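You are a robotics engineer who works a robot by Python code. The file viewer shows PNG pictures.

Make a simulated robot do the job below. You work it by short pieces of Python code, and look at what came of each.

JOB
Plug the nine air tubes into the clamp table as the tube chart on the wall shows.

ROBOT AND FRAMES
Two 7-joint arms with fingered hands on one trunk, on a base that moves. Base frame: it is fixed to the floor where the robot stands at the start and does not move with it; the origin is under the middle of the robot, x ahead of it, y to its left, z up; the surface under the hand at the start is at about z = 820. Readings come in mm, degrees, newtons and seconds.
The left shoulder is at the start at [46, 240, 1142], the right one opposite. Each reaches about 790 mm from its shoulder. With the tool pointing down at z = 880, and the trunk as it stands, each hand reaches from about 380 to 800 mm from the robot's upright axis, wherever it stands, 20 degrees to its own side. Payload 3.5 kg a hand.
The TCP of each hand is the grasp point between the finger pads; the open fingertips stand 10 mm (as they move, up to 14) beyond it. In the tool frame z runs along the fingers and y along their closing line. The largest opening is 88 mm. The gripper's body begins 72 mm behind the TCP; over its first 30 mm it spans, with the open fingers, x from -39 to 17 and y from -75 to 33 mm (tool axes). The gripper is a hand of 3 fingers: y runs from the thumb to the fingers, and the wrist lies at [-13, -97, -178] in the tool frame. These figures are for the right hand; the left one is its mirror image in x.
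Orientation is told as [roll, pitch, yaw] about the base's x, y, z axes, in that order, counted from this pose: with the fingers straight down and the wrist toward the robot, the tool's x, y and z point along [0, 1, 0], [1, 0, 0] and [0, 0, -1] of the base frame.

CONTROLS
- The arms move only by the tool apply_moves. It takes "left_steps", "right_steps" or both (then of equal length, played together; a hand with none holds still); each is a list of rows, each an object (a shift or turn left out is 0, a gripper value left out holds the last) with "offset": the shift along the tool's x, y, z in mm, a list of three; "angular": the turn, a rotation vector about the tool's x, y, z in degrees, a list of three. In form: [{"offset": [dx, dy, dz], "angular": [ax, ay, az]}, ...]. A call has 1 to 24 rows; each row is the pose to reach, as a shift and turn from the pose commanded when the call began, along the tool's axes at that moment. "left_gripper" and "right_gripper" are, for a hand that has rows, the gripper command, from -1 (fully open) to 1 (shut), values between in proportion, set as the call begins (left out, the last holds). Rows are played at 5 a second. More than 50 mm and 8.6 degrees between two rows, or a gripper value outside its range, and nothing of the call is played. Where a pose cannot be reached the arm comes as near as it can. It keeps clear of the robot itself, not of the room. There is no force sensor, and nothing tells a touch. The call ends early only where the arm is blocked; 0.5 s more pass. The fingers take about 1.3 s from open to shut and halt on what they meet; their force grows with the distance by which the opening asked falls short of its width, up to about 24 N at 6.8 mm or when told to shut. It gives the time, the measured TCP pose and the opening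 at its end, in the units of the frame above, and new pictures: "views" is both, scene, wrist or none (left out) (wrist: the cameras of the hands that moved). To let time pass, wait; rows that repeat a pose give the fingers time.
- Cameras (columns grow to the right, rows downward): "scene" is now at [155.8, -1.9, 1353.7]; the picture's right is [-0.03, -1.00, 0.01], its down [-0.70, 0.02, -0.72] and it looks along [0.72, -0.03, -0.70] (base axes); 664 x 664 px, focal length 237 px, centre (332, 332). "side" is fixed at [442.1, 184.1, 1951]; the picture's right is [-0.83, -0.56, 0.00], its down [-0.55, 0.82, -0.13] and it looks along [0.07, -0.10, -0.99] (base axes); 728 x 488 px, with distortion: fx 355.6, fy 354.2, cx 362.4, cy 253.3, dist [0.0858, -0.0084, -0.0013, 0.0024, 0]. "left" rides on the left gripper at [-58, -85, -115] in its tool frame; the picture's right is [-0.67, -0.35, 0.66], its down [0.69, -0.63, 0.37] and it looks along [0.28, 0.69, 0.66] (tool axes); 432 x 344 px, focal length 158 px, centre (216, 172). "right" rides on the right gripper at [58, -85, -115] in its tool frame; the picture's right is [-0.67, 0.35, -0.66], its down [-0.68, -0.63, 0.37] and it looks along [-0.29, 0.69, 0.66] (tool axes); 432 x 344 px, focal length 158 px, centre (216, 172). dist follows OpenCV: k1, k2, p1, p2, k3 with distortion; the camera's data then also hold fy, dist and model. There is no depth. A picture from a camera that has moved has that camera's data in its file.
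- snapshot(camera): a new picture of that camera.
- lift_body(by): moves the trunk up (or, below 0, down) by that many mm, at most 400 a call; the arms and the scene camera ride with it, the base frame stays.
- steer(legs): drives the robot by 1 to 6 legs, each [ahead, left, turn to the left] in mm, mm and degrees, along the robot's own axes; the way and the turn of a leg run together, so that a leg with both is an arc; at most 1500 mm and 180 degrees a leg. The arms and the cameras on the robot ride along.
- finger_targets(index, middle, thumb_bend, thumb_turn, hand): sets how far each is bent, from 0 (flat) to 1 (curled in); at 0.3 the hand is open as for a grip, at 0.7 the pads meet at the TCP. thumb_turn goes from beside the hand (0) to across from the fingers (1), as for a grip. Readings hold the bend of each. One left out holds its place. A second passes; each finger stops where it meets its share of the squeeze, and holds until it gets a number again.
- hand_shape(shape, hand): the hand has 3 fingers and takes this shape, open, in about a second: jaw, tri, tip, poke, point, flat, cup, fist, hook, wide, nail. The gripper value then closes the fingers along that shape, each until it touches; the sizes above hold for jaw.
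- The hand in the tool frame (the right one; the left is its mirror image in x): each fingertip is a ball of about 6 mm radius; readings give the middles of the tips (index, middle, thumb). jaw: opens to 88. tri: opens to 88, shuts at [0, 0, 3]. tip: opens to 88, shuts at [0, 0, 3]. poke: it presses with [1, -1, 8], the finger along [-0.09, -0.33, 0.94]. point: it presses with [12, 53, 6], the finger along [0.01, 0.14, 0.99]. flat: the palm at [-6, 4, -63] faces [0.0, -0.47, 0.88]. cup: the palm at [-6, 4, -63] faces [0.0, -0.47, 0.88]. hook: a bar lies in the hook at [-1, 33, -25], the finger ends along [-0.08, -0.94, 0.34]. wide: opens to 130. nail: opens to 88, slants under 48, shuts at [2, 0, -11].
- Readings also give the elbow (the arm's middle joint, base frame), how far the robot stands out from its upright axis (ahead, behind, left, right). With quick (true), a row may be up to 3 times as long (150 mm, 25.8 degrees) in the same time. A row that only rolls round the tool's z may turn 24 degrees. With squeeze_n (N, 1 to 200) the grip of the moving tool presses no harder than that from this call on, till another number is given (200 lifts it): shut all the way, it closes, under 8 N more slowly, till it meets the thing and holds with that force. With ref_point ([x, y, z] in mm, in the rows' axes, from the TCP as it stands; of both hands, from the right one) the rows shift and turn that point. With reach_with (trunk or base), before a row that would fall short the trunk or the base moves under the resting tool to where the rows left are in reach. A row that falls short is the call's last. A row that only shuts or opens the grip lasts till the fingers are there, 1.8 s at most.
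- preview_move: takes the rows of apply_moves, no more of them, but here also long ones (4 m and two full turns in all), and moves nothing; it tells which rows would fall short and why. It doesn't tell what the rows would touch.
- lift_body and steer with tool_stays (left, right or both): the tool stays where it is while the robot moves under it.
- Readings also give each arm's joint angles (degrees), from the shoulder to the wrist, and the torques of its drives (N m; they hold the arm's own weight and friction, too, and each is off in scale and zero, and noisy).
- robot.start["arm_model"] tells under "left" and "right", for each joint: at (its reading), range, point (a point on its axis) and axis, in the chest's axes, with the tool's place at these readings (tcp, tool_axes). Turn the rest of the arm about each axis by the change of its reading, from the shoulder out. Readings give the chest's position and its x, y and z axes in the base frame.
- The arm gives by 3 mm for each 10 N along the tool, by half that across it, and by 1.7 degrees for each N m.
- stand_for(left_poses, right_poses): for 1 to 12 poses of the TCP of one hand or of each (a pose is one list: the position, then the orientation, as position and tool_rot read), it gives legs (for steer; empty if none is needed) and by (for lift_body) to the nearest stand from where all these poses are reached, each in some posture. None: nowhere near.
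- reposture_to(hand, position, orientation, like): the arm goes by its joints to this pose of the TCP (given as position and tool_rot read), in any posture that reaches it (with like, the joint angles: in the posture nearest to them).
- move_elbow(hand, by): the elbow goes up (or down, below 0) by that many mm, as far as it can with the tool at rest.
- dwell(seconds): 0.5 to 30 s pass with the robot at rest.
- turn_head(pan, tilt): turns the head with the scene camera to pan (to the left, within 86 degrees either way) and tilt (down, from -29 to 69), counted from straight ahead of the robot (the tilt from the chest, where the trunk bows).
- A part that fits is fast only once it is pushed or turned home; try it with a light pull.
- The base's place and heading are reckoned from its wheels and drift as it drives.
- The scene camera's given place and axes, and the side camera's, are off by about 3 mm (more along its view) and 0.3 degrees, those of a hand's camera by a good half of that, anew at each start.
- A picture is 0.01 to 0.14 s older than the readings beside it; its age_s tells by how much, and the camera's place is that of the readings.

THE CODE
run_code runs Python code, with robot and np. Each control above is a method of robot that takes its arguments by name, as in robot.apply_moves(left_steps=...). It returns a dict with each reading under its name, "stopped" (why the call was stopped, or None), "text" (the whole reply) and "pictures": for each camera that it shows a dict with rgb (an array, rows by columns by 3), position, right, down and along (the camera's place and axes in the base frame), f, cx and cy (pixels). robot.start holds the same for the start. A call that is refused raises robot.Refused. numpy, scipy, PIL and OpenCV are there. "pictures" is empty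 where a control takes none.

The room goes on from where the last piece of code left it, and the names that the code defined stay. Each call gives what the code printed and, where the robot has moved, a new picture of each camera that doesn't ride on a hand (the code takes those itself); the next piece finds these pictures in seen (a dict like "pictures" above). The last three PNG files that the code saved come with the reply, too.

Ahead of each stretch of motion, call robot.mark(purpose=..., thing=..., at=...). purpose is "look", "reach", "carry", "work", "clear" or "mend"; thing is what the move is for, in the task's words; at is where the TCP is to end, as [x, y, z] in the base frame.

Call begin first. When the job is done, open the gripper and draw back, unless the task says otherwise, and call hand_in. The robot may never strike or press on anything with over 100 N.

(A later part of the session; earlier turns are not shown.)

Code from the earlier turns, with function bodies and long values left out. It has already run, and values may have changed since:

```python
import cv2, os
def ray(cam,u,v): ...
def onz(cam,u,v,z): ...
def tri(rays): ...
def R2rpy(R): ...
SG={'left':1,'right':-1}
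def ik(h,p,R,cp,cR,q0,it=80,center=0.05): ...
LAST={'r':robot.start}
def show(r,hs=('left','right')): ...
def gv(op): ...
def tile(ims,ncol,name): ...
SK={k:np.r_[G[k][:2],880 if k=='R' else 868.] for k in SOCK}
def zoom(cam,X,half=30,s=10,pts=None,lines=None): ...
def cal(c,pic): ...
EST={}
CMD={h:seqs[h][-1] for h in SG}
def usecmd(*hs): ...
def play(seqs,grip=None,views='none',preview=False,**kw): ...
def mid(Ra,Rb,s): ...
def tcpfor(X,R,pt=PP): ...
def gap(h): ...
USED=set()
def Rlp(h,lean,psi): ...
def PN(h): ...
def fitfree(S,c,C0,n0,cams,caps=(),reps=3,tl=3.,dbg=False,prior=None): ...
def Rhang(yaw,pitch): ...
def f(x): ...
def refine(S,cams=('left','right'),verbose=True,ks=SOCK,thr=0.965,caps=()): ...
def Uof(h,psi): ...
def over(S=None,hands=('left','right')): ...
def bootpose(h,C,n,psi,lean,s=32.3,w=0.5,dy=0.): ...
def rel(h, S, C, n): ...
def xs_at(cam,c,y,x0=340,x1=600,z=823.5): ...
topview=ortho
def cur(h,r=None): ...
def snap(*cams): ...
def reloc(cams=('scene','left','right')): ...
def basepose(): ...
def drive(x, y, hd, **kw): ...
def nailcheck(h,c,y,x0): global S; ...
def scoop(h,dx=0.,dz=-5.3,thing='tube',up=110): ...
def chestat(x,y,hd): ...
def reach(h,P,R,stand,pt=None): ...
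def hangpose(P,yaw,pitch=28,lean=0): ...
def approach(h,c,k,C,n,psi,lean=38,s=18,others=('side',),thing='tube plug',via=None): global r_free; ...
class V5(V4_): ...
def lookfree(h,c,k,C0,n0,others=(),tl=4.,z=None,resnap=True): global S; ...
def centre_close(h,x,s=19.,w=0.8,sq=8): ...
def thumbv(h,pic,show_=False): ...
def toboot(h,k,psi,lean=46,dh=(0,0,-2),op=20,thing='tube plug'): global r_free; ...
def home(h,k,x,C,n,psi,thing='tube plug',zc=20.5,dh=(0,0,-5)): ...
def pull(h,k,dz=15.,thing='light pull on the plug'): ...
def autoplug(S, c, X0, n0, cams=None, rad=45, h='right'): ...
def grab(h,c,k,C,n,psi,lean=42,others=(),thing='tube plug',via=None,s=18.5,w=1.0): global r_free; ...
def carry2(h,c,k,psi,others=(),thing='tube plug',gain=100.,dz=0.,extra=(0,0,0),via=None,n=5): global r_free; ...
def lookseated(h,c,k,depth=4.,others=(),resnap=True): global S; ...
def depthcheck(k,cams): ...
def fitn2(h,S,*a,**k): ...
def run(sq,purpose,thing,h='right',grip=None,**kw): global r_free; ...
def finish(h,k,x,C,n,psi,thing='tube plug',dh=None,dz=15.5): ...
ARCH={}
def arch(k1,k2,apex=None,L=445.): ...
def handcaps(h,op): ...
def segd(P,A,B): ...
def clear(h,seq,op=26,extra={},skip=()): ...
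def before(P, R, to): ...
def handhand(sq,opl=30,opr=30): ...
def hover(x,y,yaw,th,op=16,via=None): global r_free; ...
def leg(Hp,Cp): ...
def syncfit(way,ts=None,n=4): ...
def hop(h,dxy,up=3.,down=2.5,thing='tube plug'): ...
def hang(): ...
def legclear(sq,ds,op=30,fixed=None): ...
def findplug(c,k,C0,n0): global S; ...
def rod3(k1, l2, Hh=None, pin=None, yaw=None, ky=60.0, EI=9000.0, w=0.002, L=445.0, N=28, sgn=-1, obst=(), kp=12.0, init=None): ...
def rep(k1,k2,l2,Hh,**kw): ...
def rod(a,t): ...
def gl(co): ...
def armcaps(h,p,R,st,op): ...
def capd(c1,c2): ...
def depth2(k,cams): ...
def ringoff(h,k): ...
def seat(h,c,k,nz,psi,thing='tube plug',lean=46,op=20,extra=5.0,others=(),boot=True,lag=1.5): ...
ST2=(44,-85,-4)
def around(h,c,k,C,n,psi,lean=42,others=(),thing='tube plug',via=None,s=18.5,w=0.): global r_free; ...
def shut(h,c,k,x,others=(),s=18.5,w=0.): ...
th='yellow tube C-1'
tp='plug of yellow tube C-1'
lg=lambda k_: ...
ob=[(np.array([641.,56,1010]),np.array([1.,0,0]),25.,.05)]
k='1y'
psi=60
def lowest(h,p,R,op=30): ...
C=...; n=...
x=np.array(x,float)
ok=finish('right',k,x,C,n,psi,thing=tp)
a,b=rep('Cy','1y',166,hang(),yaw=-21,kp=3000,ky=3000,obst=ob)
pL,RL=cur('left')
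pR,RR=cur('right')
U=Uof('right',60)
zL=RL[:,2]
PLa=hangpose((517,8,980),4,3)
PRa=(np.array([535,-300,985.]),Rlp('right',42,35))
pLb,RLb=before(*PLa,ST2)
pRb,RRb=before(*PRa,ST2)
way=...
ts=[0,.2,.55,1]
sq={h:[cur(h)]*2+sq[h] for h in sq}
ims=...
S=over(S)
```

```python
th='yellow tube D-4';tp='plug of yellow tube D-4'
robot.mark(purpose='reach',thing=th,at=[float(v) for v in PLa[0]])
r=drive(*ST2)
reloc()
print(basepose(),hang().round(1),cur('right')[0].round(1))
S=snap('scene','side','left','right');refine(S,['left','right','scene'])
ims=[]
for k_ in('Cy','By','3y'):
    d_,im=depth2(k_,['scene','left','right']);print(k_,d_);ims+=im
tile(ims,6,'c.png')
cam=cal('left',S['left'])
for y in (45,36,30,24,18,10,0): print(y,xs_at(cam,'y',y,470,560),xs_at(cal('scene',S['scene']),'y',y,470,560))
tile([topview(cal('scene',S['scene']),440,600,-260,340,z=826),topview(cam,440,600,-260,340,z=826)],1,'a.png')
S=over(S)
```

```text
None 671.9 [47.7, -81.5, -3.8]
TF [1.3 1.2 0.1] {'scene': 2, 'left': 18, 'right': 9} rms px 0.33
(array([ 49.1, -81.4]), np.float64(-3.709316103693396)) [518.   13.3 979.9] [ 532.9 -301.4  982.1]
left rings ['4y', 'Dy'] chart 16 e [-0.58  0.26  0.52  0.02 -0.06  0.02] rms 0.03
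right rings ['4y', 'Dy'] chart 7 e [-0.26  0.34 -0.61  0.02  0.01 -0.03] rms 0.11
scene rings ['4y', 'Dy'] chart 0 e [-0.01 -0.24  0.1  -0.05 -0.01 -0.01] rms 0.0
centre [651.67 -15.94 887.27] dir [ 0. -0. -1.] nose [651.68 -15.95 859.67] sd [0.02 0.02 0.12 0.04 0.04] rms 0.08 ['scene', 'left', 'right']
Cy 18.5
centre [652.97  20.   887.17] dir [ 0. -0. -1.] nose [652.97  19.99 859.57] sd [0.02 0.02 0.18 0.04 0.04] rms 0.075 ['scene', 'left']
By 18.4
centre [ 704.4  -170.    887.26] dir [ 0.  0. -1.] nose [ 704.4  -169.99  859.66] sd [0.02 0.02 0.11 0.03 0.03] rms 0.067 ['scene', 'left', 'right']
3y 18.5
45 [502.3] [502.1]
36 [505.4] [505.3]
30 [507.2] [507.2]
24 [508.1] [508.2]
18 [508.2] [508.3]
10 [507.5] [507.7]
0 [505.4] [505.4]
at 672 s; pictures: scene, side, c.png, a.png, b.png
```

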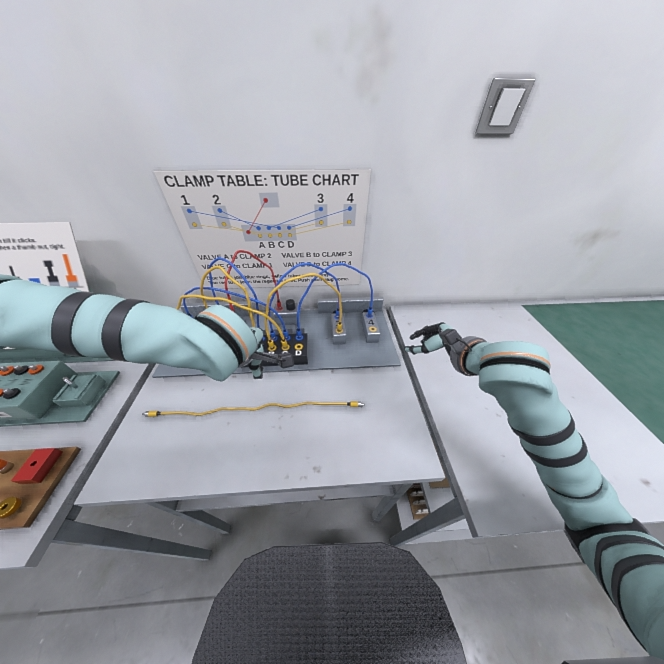

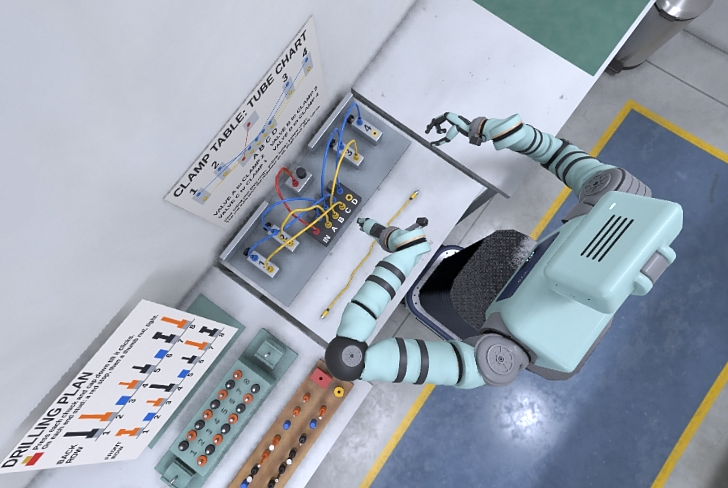

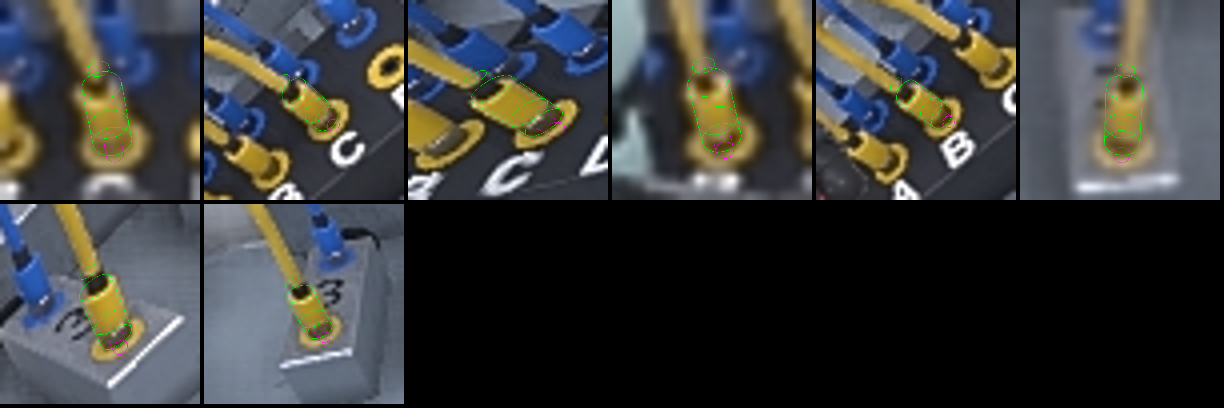

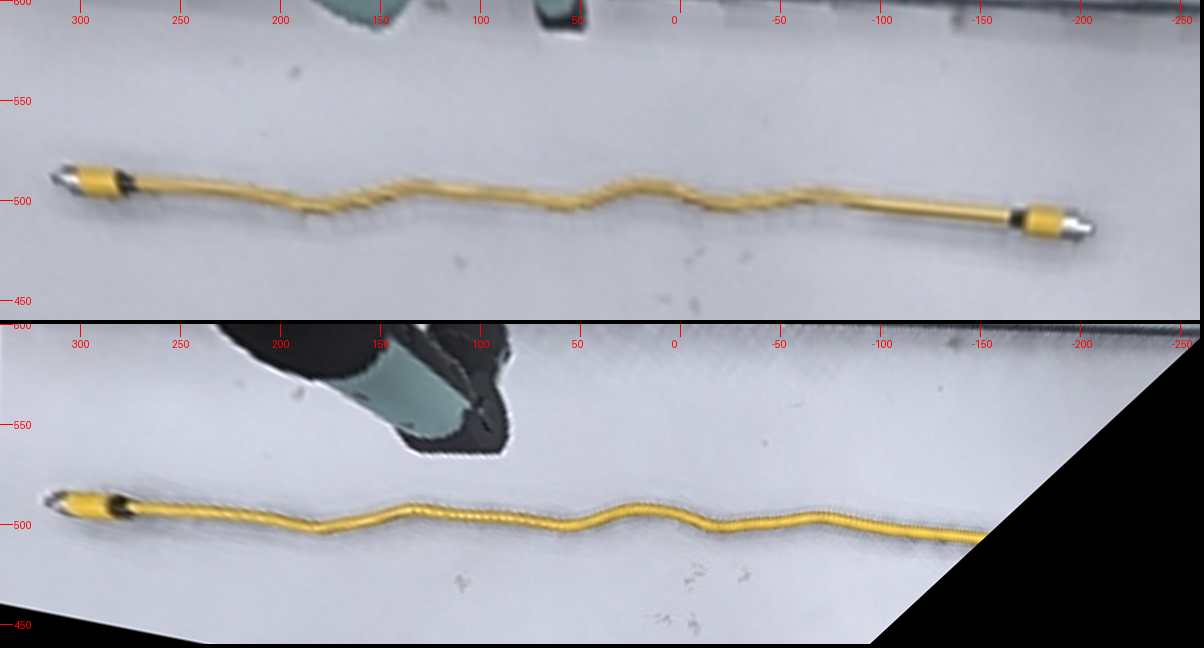

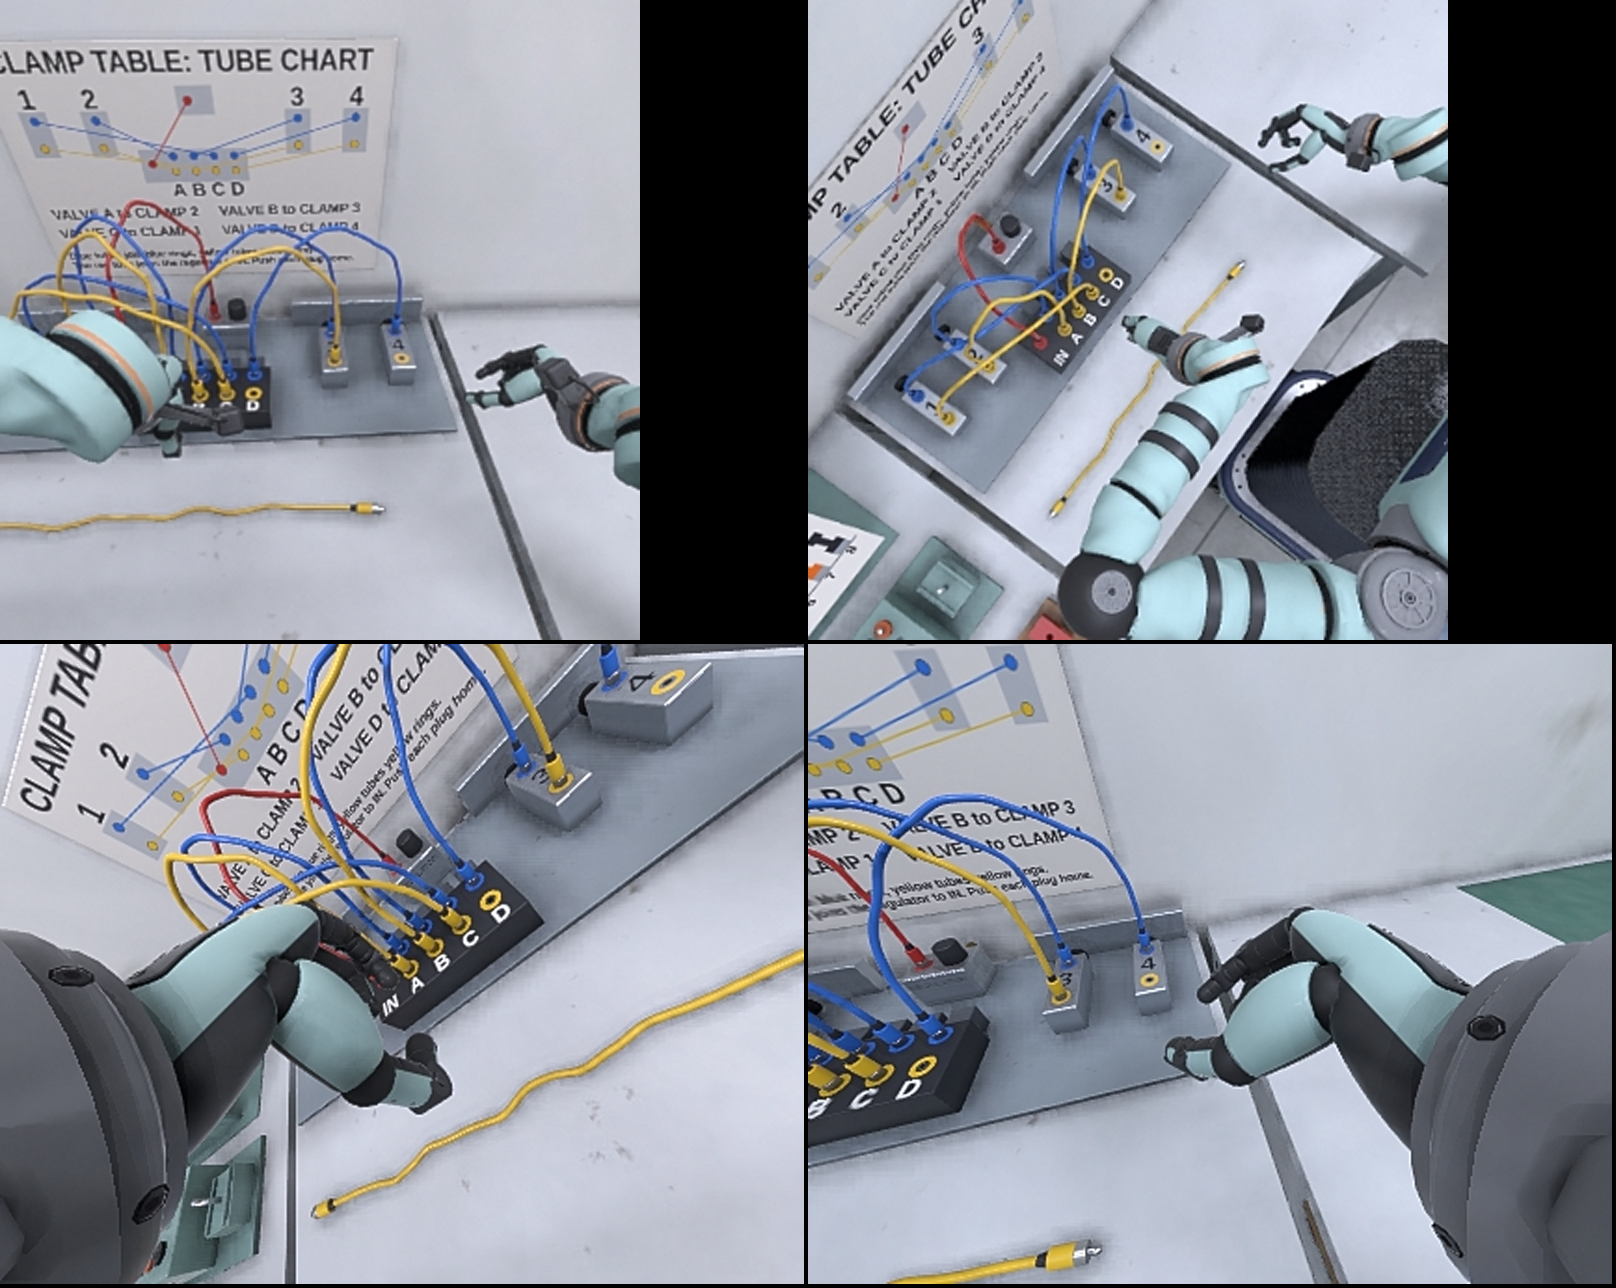

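```python
r=hover(508.0,23,2,th,op=16)
nailcheck('left','y',25,508.)
```

```text
t 673.7 stopped None chest [65.6, -84.4, 1142.6]
left [507.5, 24.5, 819.8] [0.1, -0.2, 2.0] open 16.7 tips [[-2.1, 13.5, -11.2], [7.6, -3.7, -38.8], [-1.1, -13.5, -11.6]] elb [401.9, 292.5, 1123.1] q [81.6, 54.5, -96.9, 123.8, 57.5, -90.0, 136.4]
right [532.8, -298.2, 982.6] [48.3, -0.1, -35.3] open 26.7 tips [[-0.9, 19.1, 3.7], [-8.4, -3.3, -40.1], [0.2, -19.1, 3.0]] elb [195.5, -495.6, 908.5] q [24.3, 35.3, -6.2, 134.6, 55.1, -98.2, 116.1]
left gap 27.0
tips [522.4  24.8 831.3] [495.4  24.9 831.6] track [-0.1  1.9 -0.3]
25 b [] y [509.8]
18 b [] y [508.7]
11 b [] y [508.0]
3 b [] y [506.4]
at 674 s; pictures: scene, side, a.png
```

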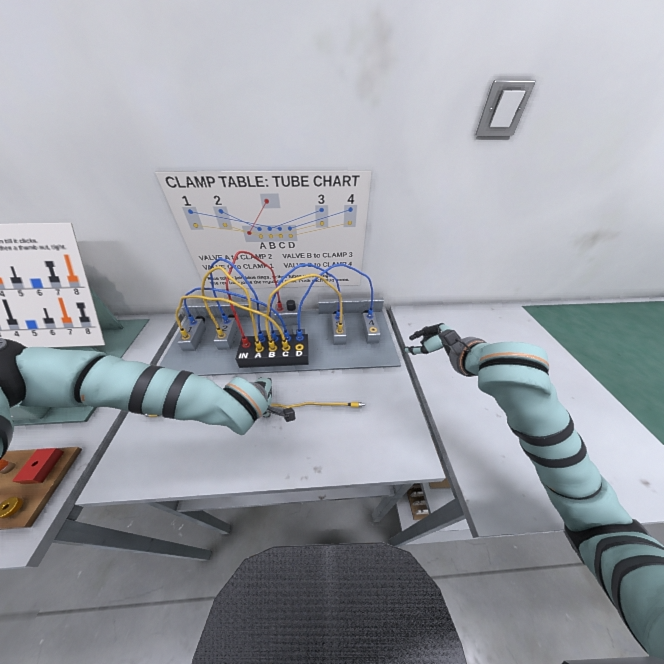

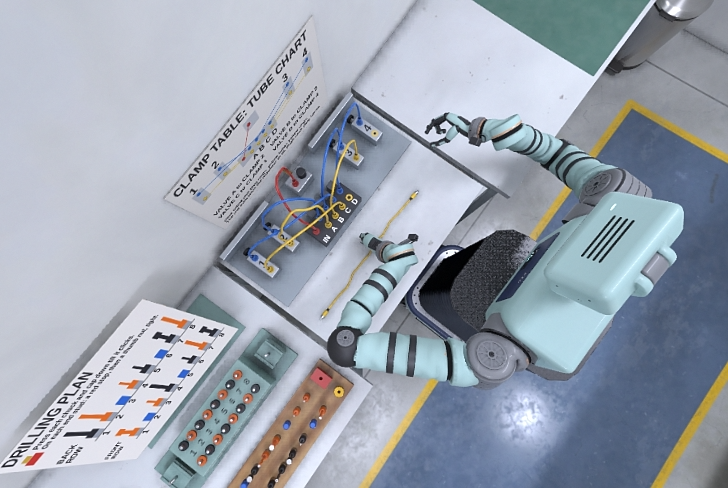

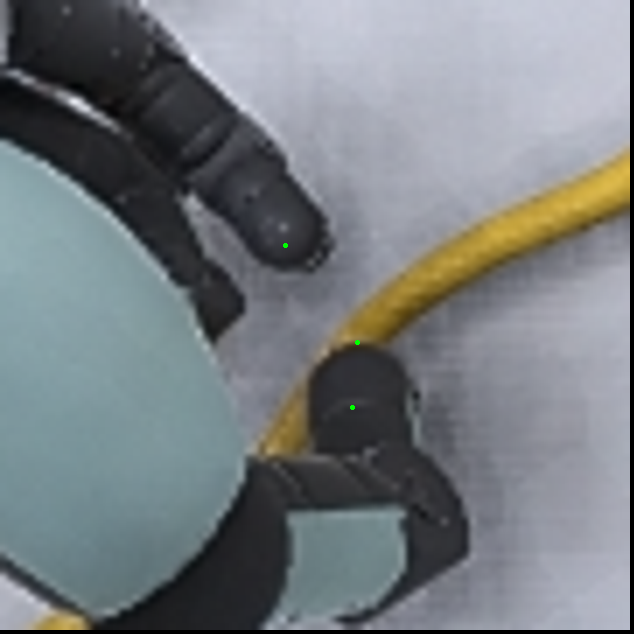

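```python
r=scoop('left',dx=.2,dz=-5.3,thing=th,up=38)
S=snap('left');cam=cal('left',S['left']);tile([zoom(cam,hang(),70,5)],1,'a.png');print(hang())
```

```text
t 674.5 None pos [508.5, 26.4, 816.4] cmd [509.1  24.5 815. ] F [ 0.8 -0.2  0.1] gap 27.0 [[-2.1, 13.5, -11.2], [7.6, -3.7, -38.8], [-1.1, -13.5, -11.6]]
t 675.2 None pos [508.4, 26.4, 816.6] cmd [509.1  24.5 815. ] F [0.3 0.  1.6] gap 17.0 [[-2.0, 6.9, -9.4], [7.6, -3.7, -38.8], [-1.6, -10.0, -11.1]]
0.0 [[-4.2, 5.3, -9.7], [7.6, -1.3, -47.7], [-1.9, -8.6, -11.4]] 14.2 [401.2, 300.8, 1144.3]
[507.9  24.6 864.6]
at 678 s; pictures: scene, side, a.png
```

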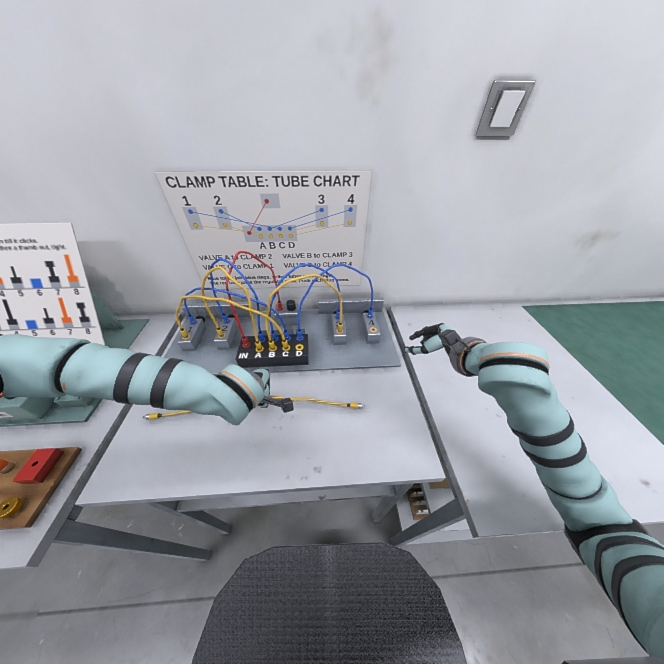

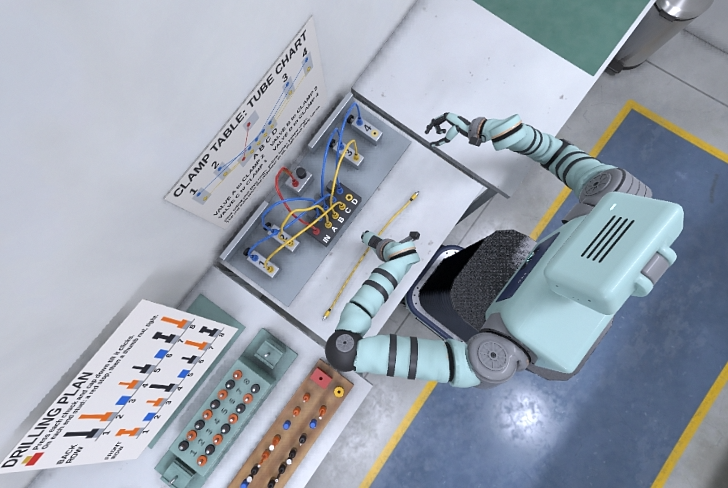

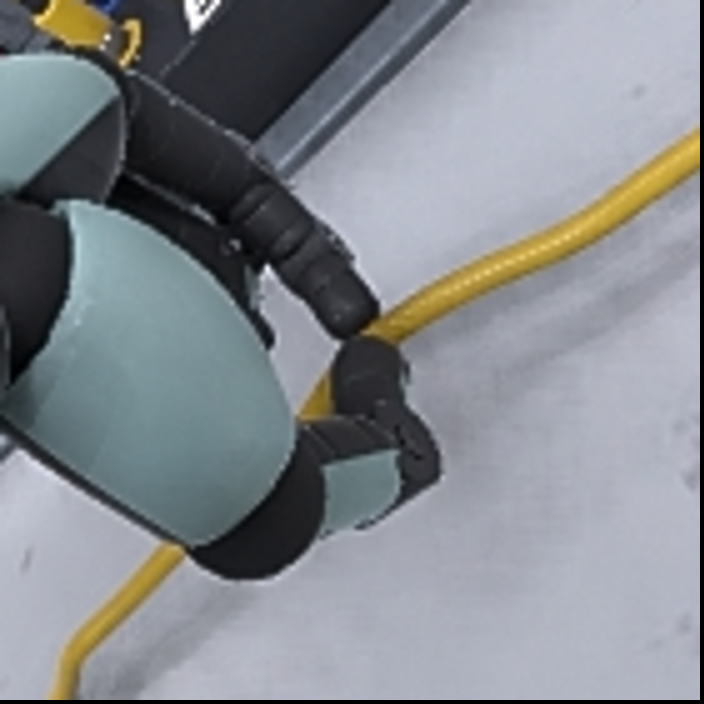

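```python
usecmd('left','right')
k='Dy';psi=35
C0=SK[k]+[-7,-6,43];dL=np.array([-21,110,-226.]);dR=np.array([33,-116,-157.]);n0=np.array([-.02,.16,-.98]);n0/=np.linalg.norm(n0)
H=C0-dL;print('H',H)
pR,RR=cur('right')
pg,Rg,W=bootpose('right',C0,n0,psi,42,s=18,w=42);print(pg,W)
way={'left':[hangpose((511,8,970),4,3),hangpose((524,-35,1085),8,12),hangpose((590,-105,1143),12,22),hangpose(H+[-14,6,4],14,27),hangpose(H,14,28)],
     'right':[(pR+[0,0,0],RR),(pR+[-2,0,0],RR),(pR+[-4,4,0],mid(RR,Rg,.2)),(np.array([548,-200,958.]),mid(RR,Rg,.7)),(pg,Rg)]}
ts=[0,.17,.36,.56,.8,1]
sq=syncfit(way,ts,20);print(len(sq['left']))
print(play(sq,preview=True)['text'][:400])
clear('left',sq['left'],6);clear('right',sq['right'],32);handhand(sq,4,32)
for i in range(len(sq['left'])):
    Hh=sq['left'][i][0]+sq['left'][i][1]@PN('left');p,R=sq['right'][i];Ls=[leg(Hh,Hh+d) for d in(dL,dR)]
    print(i,Hh.round(0),p.round(0),[int(min(segd(L,p+R@A,p+R@B).min()-r_-4 for A,B,r_ in handcaps('right',32))) for L in Ls],[int(min(np.linalg.norm(L[:,None]-P[None],axis=2).min() for P in ARCH.values())) for L in Ls])
```

```text
H [ 664.5 -168.  1137.7]
[617.9 -94.1 909.1] [0.6 0.8 0.1]
20
every row is in reach
left fingertips at the last pose, as now bent (base frame): [[669.0, -168.0, 1139.0], [643.0, -163.0, 1170.0], [656.0, -169.0, 1134.0]]
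right fingertips at the last pose, as now bent (base frame): [[634.0, -102.0, 905.0], [595.0, -123.0, 925.0], [603.0, -80.0, 909.0]]
left clearance (mm,row,part) {'R': (135.0, 0.3, 6), 'Ab': (140.0, 0.3, 6), 'Ay': (97.3, 3, 6), 'Bb': (97.5, 20, 2), 'Cb': (135.8, 3.3, 6), 'Db': (69.1, 20, 2), 'By': (75.5, 20, 0), 'Cy': (93.9, 3, 6)}
right clearance (mm,row,part) {'R': (178.6, 20, 0), 'Ab': (151.4, 20, 0), 'Ay': (133.9, 20, 0), 'Bb': (119.8, 20, 4), 'Cb': (90.2, 20, 2), 'Db': (60.5, 20, 2), 'By': (62.5, 20, 4), 'Cy': (71.6, 20, 0)}
hand-hand (96.7, 12, 9, 9)
0 [509.  22. 884.] [ 533. -301.  982.] [312, 257] [143, 127]
1 [510.  18. 917.] [ 533. -301.  982.] [300, 236] [142, 127]
2 [510.  12. 950.] [ 533. -301.  982.] [289, 215] [137, 128]
3 [511.   5. 984.] [ 533. -301.  982.] [281, 196] [135, 131]
4 [ 514.   -5. 1019.] [ 532. -301.  982.] [273, 175] [138, 140]
5 [ 518.  -18. 1053.] [ 532. -301.  982.] [263, 155] [139, 142]
6 [ 523.  -33. 1081.] [ 531. -301.  982.] [247, 137] [136, 143]
7 [ 533.  -49. 1103.] [ 530. -301.  982.] [236, 123] [128, 136]
8 [ 552.  -69. 1123.] [ 530. -300.  982.] [227, 114] [112, 120]
9 [ 573.  -89. 1138.] [ 529. -299.  982.] [222, 107] [93, 105]
10 [ 591. -106. 1143.] [ 529. -297.  982.] [220, 102] [76, 96]
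11 [ 607. -122. 1143.] [ 530. -287.  980.] [213, 96] [63, 94]
12 [ 623. -138. 1143.] [ 534. -266.  975.] [202, 94] [51, 93]
13 [ 637. -151. 1142.] [ 539. -239.  969.] [191, 98] [43, 84]
14 [ 647. -160. 1142.] [ 545. -211.  961.] [163, 104] [42, 77]
15 [ 654. -163. 1141.] [ 553. -186.  953.] [140, 111] [42, 72]
16 [ 659. -166. 1141.] [ 568. -159.  942.] [112, 117] [41, 68]
17 [ 663. -167. 1139.] [ 589. -130.  928.] [78, 125] [37, 65]
18 [ 664. -168. 1138.] [ 608. -106.  916.] [49, 134] [36, 64]
19 [ 664. -168. 1138.] [618. -94. 909.] [35, 136] [36, 63]
at 682 s; pictures: scene, side
```

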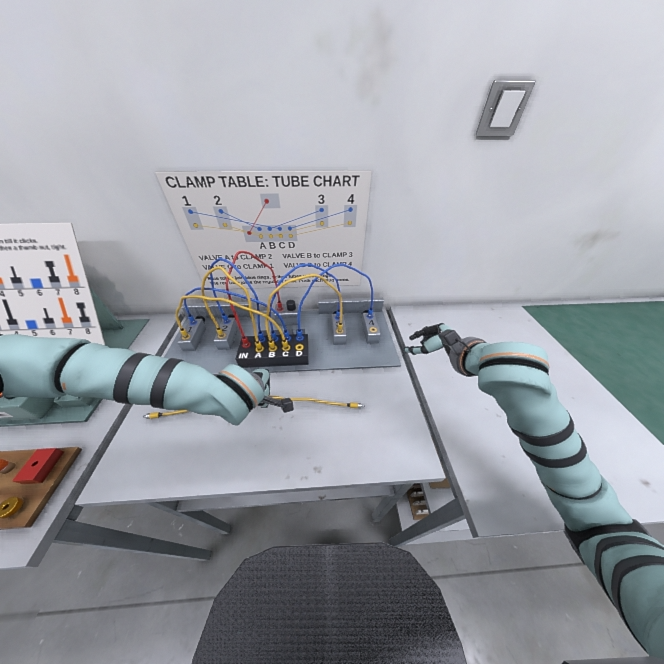

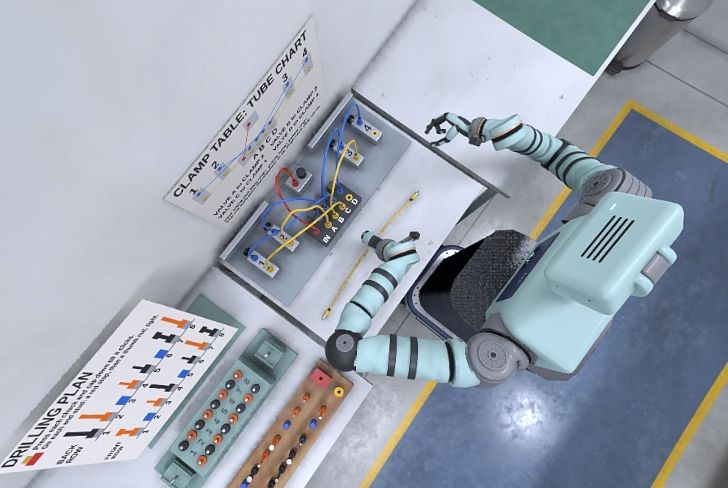

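```python
c_,cR_=chestat(49,-81,-3.7)
def elbowpath(h,seq,q,cen):
    out=[]
    for p,R in seq:
        q,e,pts=ik(h,p,R,c_,cR_,q,it=14,center=cen);out.append(pts[3].round(0).astype(int).tolist())
    return out,q
q0=LAST['r']['right_joint angles']
ext=[(tcpfor(SK['Dy']+[0,0,z],Rlp('right',l,35)),Rlp('right',l,35)) for z,l in((40,50),(30,46),(25,46))]
for cen in(0.,.02,.05):
    o,q=elbowpath('right',sq['right']+ext,q0,cen);print(cen,o[9::2],q.round(0))
```

```text
0.0 [[188, -489, 907], [191, -481, 903], [207, -447, 892], [222, -410, 884], [246, -373, 889], [265, -349, 899], [307, -307, 935]] [ 53.   2. -38.  83.  19. -82. 124.]
0.02 [[188, -478, 900], [191, -468, 895], [204, -431, 883], [215, -389, 875], [235, -352, 880], [252, -327, 889], [294, -290, 924]] [ 50.  -2. -33.  83.  15. -81. 118.]
0.05 [[188, -470, 895], [190, -460, 890], [202, -420, 878], [211, -376, 870], [229, -339, 875], [247, -317, 886], [290, -284, 922]] [ 49.  -4. -31.  83.  14. -81. 116.]
at 682 s; pictures: none, as the robot has not moved
```

```python
usecmd('left','right')
r=run(sq,'carry',th,h='left',grip={'right':gv(32)})
S=snap('scene','side','left','right');refine(S,['left','right','scene'],verbose=False)
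C,n=autoplug(S,'y',C0,n0,rad=25)
if C is not None: print('plug - socket',(C-SK[k]).round(1),'from hanger',(C-hang()).round(1));rel('right',S,C,n)
S=over(S)
```

```text
t 690.0 stopped stopped in row 17 (right hand): the arm was blocked; the commanded pose is now the measured one chest [65.5, -83.7, 1142.6]
left [651.3, -156.1, 1133.1] [0.4, -26.1, 13.9] open 0.0 tips [[-4.2, 5.3, -9.7], [7.6, -1.3, -47.7], [-1.9, -8.6, -11.4]] elb [417.2, 93.7, 1279.7] q [121.1, 25.7, -87.6, 80.7, 88.8, -110.9, 134.6]
right [545.9, -211.4, 961.9] [52.5, 3.9, -35.4] open 30.8 tips [[-0.3, 21.0, 3.1], [-8.7, -3.0, -38.8], [-0.2, -23.3, 3.5]] elb [222.5, -427.9, 882.7] q [28.8, 22.8, -18.7, 130.3, 41.8, -99.3, 123.1]
left gap 14.2
tri [628.8 -45.4 917.8] [0.3 0.3] ['side', 'left']
centre [623.41 -42.68 922.15] dir [-0.01  0.18 -0.98] nose [623.03 -37.72 895.  ] sd [0.07 0.13 0.19 0.33 0.23] rms 0.06 ['side', 'left']
plug - socket [-27.1   9.3  53.4] from hanger [ -24.2  115.3 -220.6]
w,y,s,lean,yaw [170.1 -29.4  84.3  45.4  -2.8]
at 691 s; pictures: scene, side, a.png, b.png
```

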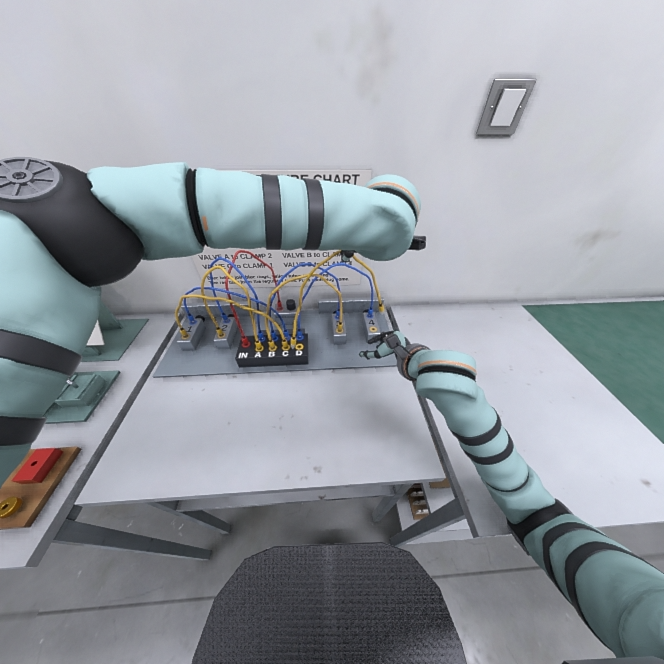

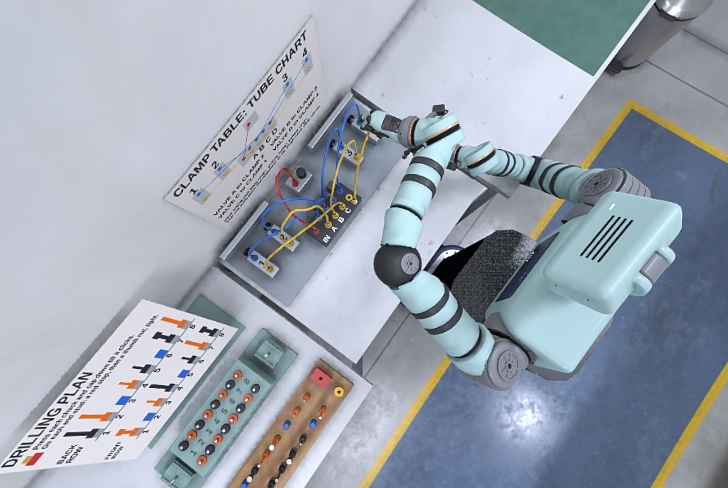

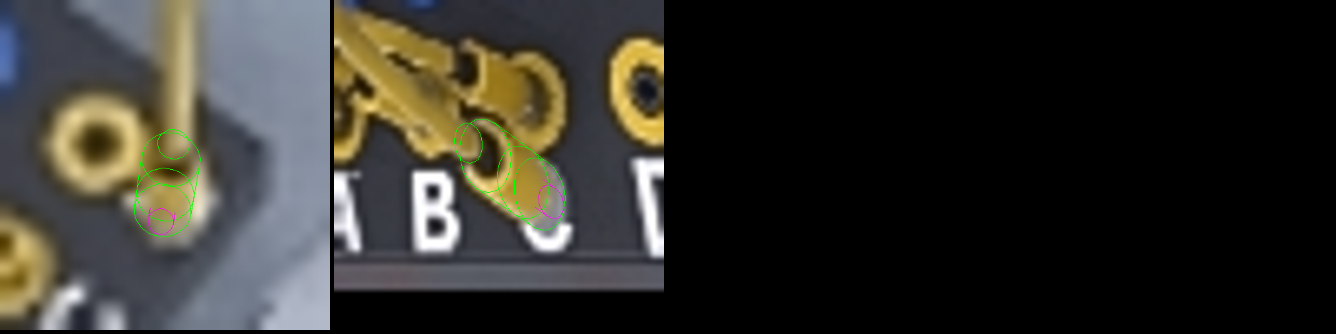

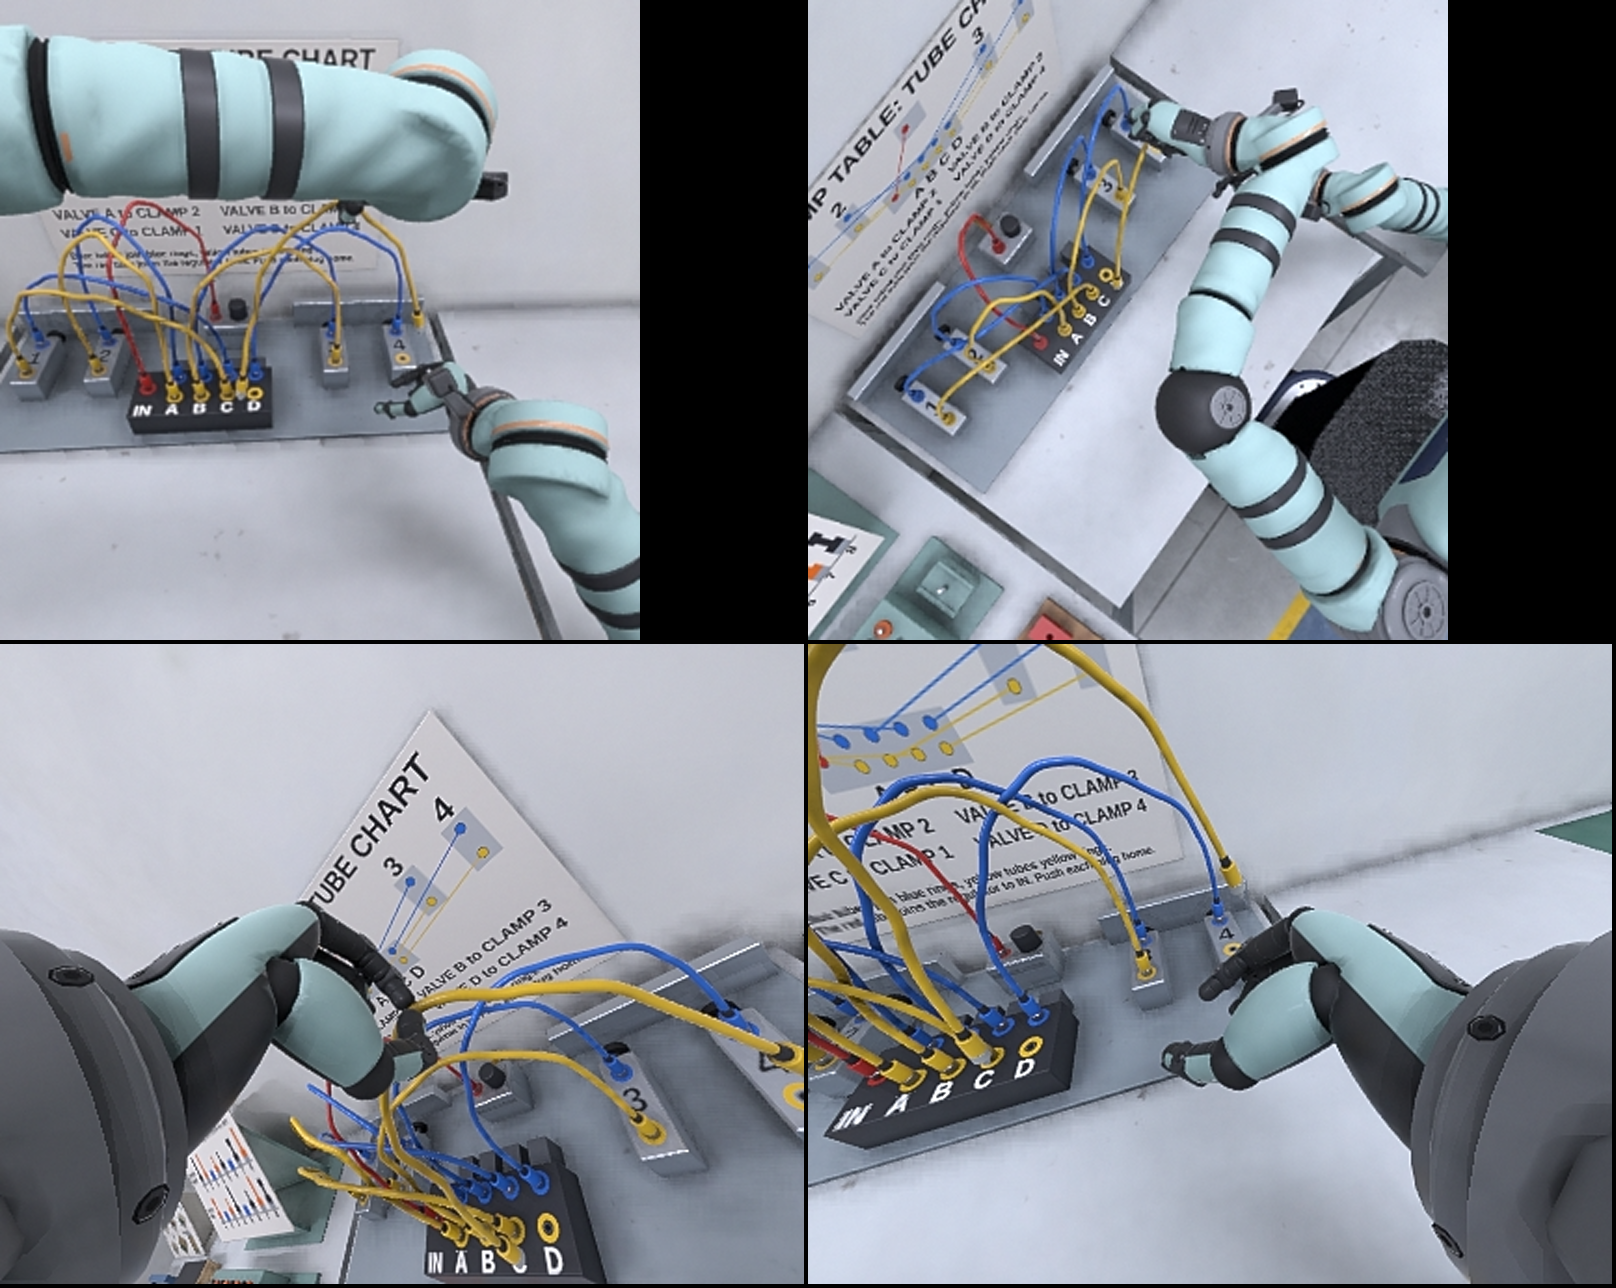

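```python
print(LAST['r']['text'])
sd=cal('side',S['side']);sc=cal('scene',S['scene'])
for nm,u1,u2 in (('corner',(509,195),(477,533)),):
    print(nm,tri([ray(sd,*u1),ray(sc,*u2)]))
print([onz(sc,u,v,821).round(0) for u,v in ((477,533),(510,532),(560,529),(440,420),(466,530))])
tile([cv2.resize(np.asarray(S['side']['rgb'])[110:260,420:640],None,fx=4,fy=4,interpolation=cv2.INTER_CUBIC),cv2.resize(np.asarray(S['scene']['rgb'])[420:600,420:640],None,fx=4,fy=4,interpolation=cv2.INTER_CUBIC)],2,'a.png')
```

```text
time_s: 690.0
left_position: [651.3, -156.1, 1133.1]
left_tool_rot: [0.4, -26.1, 13.9]
left_opening: 0.0
left_shape: nail
left_bend: [0.75, 0.99, 0.5, 1.0]
left_fingertips: [[-4.2, 5.3, -9.7], [7.6, -1.3, -47.7], [-1.9, -8.6, -11.4]]
left_joint angles: [121.1, 25.7, -87.6, 80.7, 88.8, -110.9, 134.6]
left_joint torques: [11.25, 5.47, 4.49, -1.08, -0.67, -0.38, -0.19]
left_elbow: [417.2, 93.7, 1279.7]
right_position: [545.9, -211.4, 961.9]
right_tool_rot: [52.5, 3.9, -35.4]
right_opening: 30.8
right_shape: tip
right_bend: [0.56, 0.93, 0.56, 1.0]
right_fingertips: [[-0.3, 21.0, 3.1], [-8.7, -3.0, -38.8], [-0.2, -23.3, 3.5]]
right_joint angles: [28.8, 22.8, -18.7, 130.3, 41.8, -99.3, 123.1]
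right_joint torques: [8.89, 1.59, 2.99, 3.7, -0.15, 0.33, 0.0]
right_elbow: [222.5, -427.9, 882.7]
left joints allow a turn about the tool's z of: [140.0, -40.0]
right joints allow a turn about the tool's z of: [40.0, -330.0]
trunk travel left (down, up): [-219.0, 235.0]
robot x, y, heading: [47.7, -81.2, -3.8]
stands out: [636.0, 240.0, 296.0, 402.0]
chest position: [65.5, -83.7, 1142.6]
chest axes: [[0.9865, -0.0667, -0.1495], [0.0676, 0.9977, 0.0005], [0.1491, -0.0106, 0.9888]]
head pan, tilt: [-1.8, 35.6]
stopped in row 17 (right hand): the arm was blocked; the commanded pose is now the measured one
corner (array([ 233.6, -360.4,  807.5]), [np.float64(2.046506322986128), np.float64(2.0465063229861427)])
[array([ 233., -352.,  821.]), array([ 229., -409.,  821.]), array([ 224., -498.,  821.]), array([ 434., -374.,  821.]), array([ 239., -335.,  821.])]
at 691 s; pictures: a.png
```

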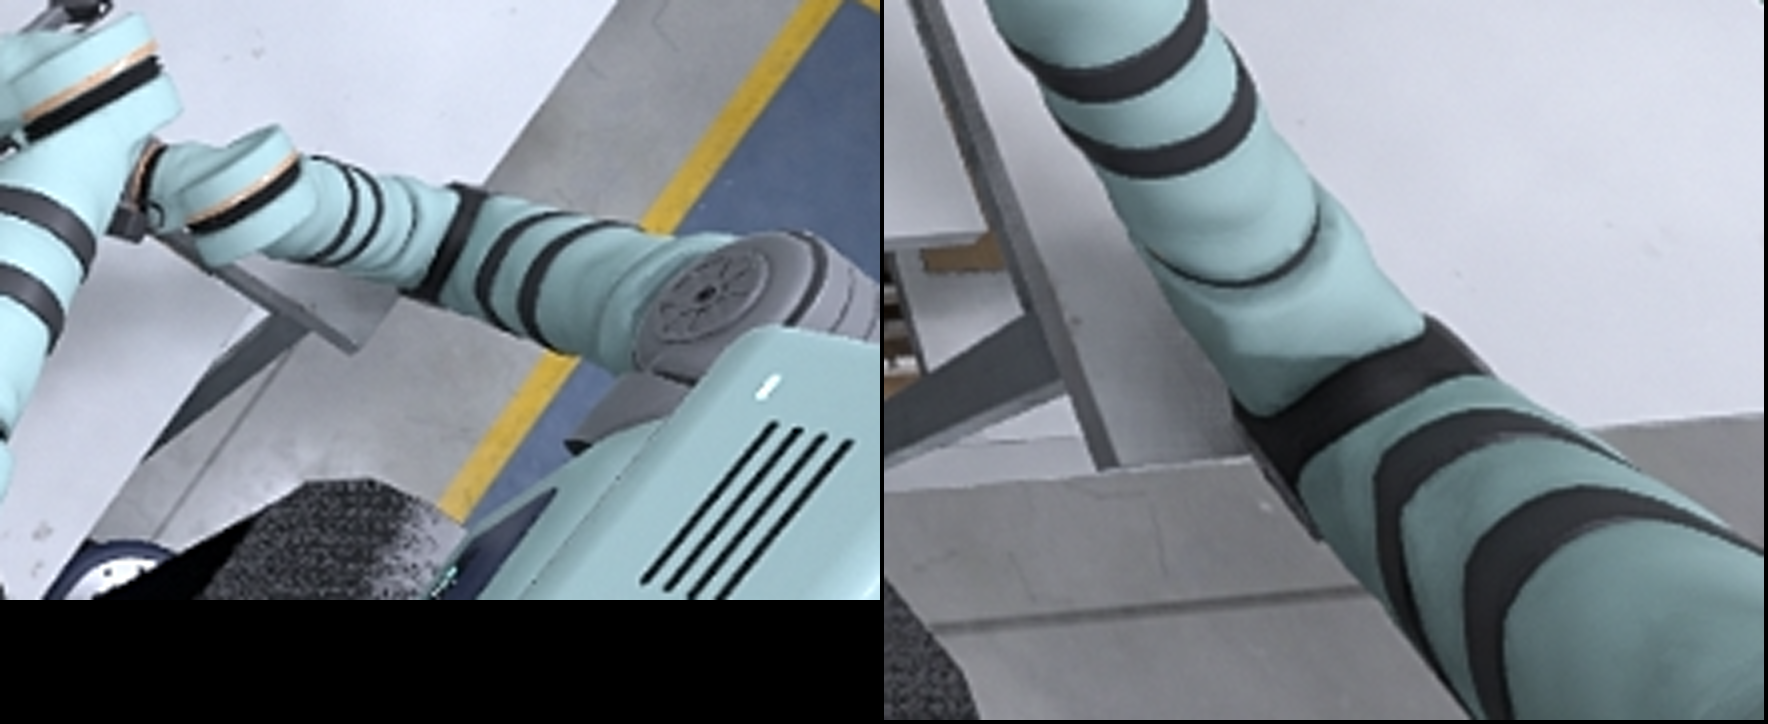

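```python
robot.mark(purpose='mend',thing='right elbow, clear of the neighbouring table',at=[float(v) for v in cur('right',LAST['r'])[0]])
r=robot.move_elbow(hand='right',by=110);LAST['r']=r;EST.clear();show(r)
for h in SG: CMD[h]=cur(h)
print(r['right_joint torques'],gap('left'))
```

```text
t 692.4 stopped None chest [65.5, -84.3, 1141.8]
left [651.7, -156.6, 1132.7] [0.4, -26.1, 13.9] open 0.0 tips [[-4.2, 5.3, -9.7], [7.6, -1.3, -47.7], [-1.9, -8.6, -11.4]] elb [413.2, 94.5, 1278.0] q [121.1, 25.7, -87.6, 80.9, 88.9, -111.0, 134.8]
right [545.9, -211.1, 961.1] [52.6, 3.9, -35.5] open 30.8 tips [[-0.3, 21.0, 3.1], [-8.7, -3.0, -38.8], [-0.2, -23.3, 3.5]] elb [264.3, -532.6, 996.3] q [44.8, 51.1, -41.9, 131.5, 43.2, -87.9, 152.1]
[9.72, 4.7, 5.03, 2.25, -0.39, 0.21, -0.02] 14.2
at 692 s; pictures: scene, side
```

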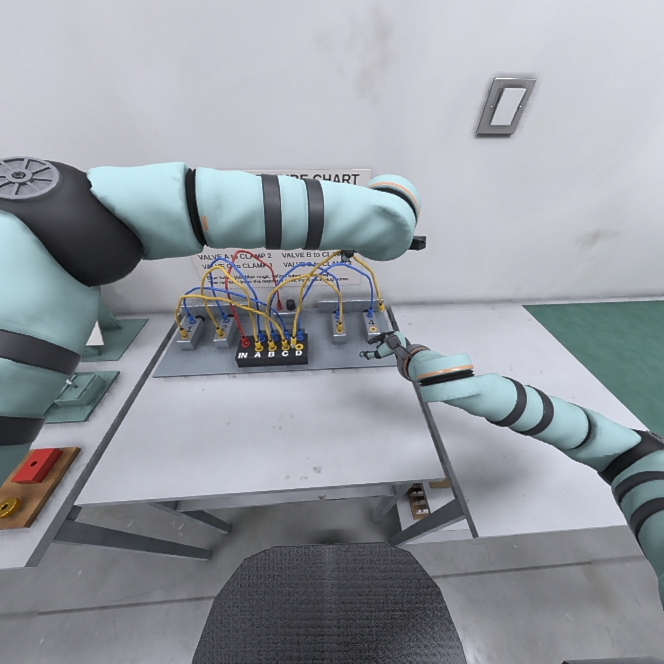

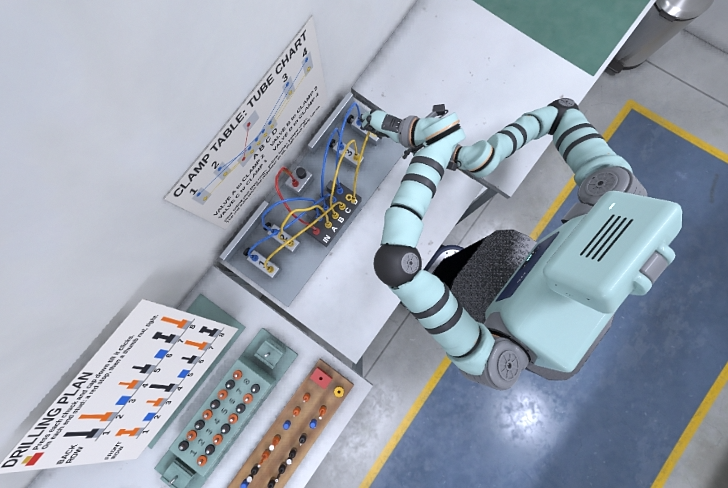

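```python
S=snap('scene','side','left','right');refine(S,['left','right','scene'])
C,n,ims=fitfree(S,'y',C,n,['left','scene','side'],tl=8);tile([cv2.resize(i,(330,330)) for i in ims],4,'a.png')
Hn=hang();dL=C-Hn;print('hanger',Hn.round(1),'dL',dL.round(1))
usecmd('left','right')
C0=SK[k]+[-5,-4,41];n0=n.copy();H=C0-dL-[2,0,0];print('H',H)
pR,RR=cur('right');pg,Rg,W=bootpose('right',C0,n0,psi,42,s=18,w=38)
way={'left':[hangpose((Hn+H)/2+[2,-2,1],14,27),hangpose(H,14,28)],'right':[(np.array([575,-150,935.]),mid(RR,Rg,.6)),(pg,Rg)]}
sq=syncfit(way,[0,.5,1],7);print(len(sq['left']),play(sq,preview=True)['text'][:30])
clear('left',sq['left'],6);clear('right',sq['right'],32);handhand(sq,4,32)
ext=[(tcpfor(SK['Dy']+[0,0,z],Rlp('right',l,35)),Rlp('right',l,35)) for z,l in((40,50),(30,46),(25,46))]
ext+=[(np.array(P,float),Rlp('right',l,35)) for P,l in(((625,-100,925),48),((630,-170,935),50),((640,-250,935),54),((660,-310,930),56),((685,-330,922),56),((704,-304,912),56),((701,-270,900),46))]
for cen in(0.,.02,.05):
    o,q=elbowpath('right',sq['right']+ext,LAST['r']['right_joint angles'],cen);print(cen,[v[2] for v in o],o[-1])
```

```text
left rings ['Dy'] chart 9 e [ 0.85  0.69 -0.54  0.03 -0.03 -0.02] rms 0.03
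right rings ['Dy'] chart 11 e [ 1.31  0.36  0.81  0.06  0.01 -0.06] rms 0.04
scene rings ['4y', 'Dy'] chart 0 e [-0.05 -0.18  0.14 -0.06 -0.02  0.02] rms 0.02
centre [626.01 -42.67 920.64] dir [ 0.    0.18 -0.98] nose [626.13 -37.7  893.49] sd [0.06 0.08 0.12 0.25 0.25] rms 0.065 ['left', 'scene', 'side']
hanger [ 648.  -158.4 1142.3] dL [ -22.   115.8 -221.7]
H [ 665.4 -171.8 1131.4]
7 every row is in reach
left fin
left clearance (mm,row,part) {'R': (204.2, 0.3, 2), 'Ab': (237.0, 0.3, 2), 'Ay': (223.4, 0.3, 0), 'Bb': (95.6, 7, 2), 'Cb': (210.6, 0.3, 0), 'Db': (64.1, 7, 2), 'By': (73.2, 7, 0), 'Cy': (221.5, 0.3, 0)}
right clearance (mm,row,part) {'R': (172.0, 7, 0), 'Ab': (144.5, 7, 0), 'Ay': (127.5, 7, 0), 'Bb': (113.6, 7, 0), 'Cb': (83.4, 7, 2), 'Db': (53.6, 7, 2), 'By': (61.7, 7, 4), 'Cy': (64.6, 7, 0)}
hand-hand (100.5, 0, 8, 9)
0.0 [986, 976, 968, 963, 961, 961, 962, 1005, 995, 994, 994, 1008, 1029, 1043, 1045, 1039, 1011] [309, -486, 1011]
0.02 [974, 955, 938, 927, 920, 917, 914, 956, 945, 941, 927, 927, 938, 953, 963, 966, 941] [289, -427, 941]
0.05 [958, 928, 907, 895, 891, 891, 891, 935, 925, 923, 909, 908, 916, 931, 944, 950, 928] [286, -404, 928]
at 692 s; pictures: scene, side, a.png
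```

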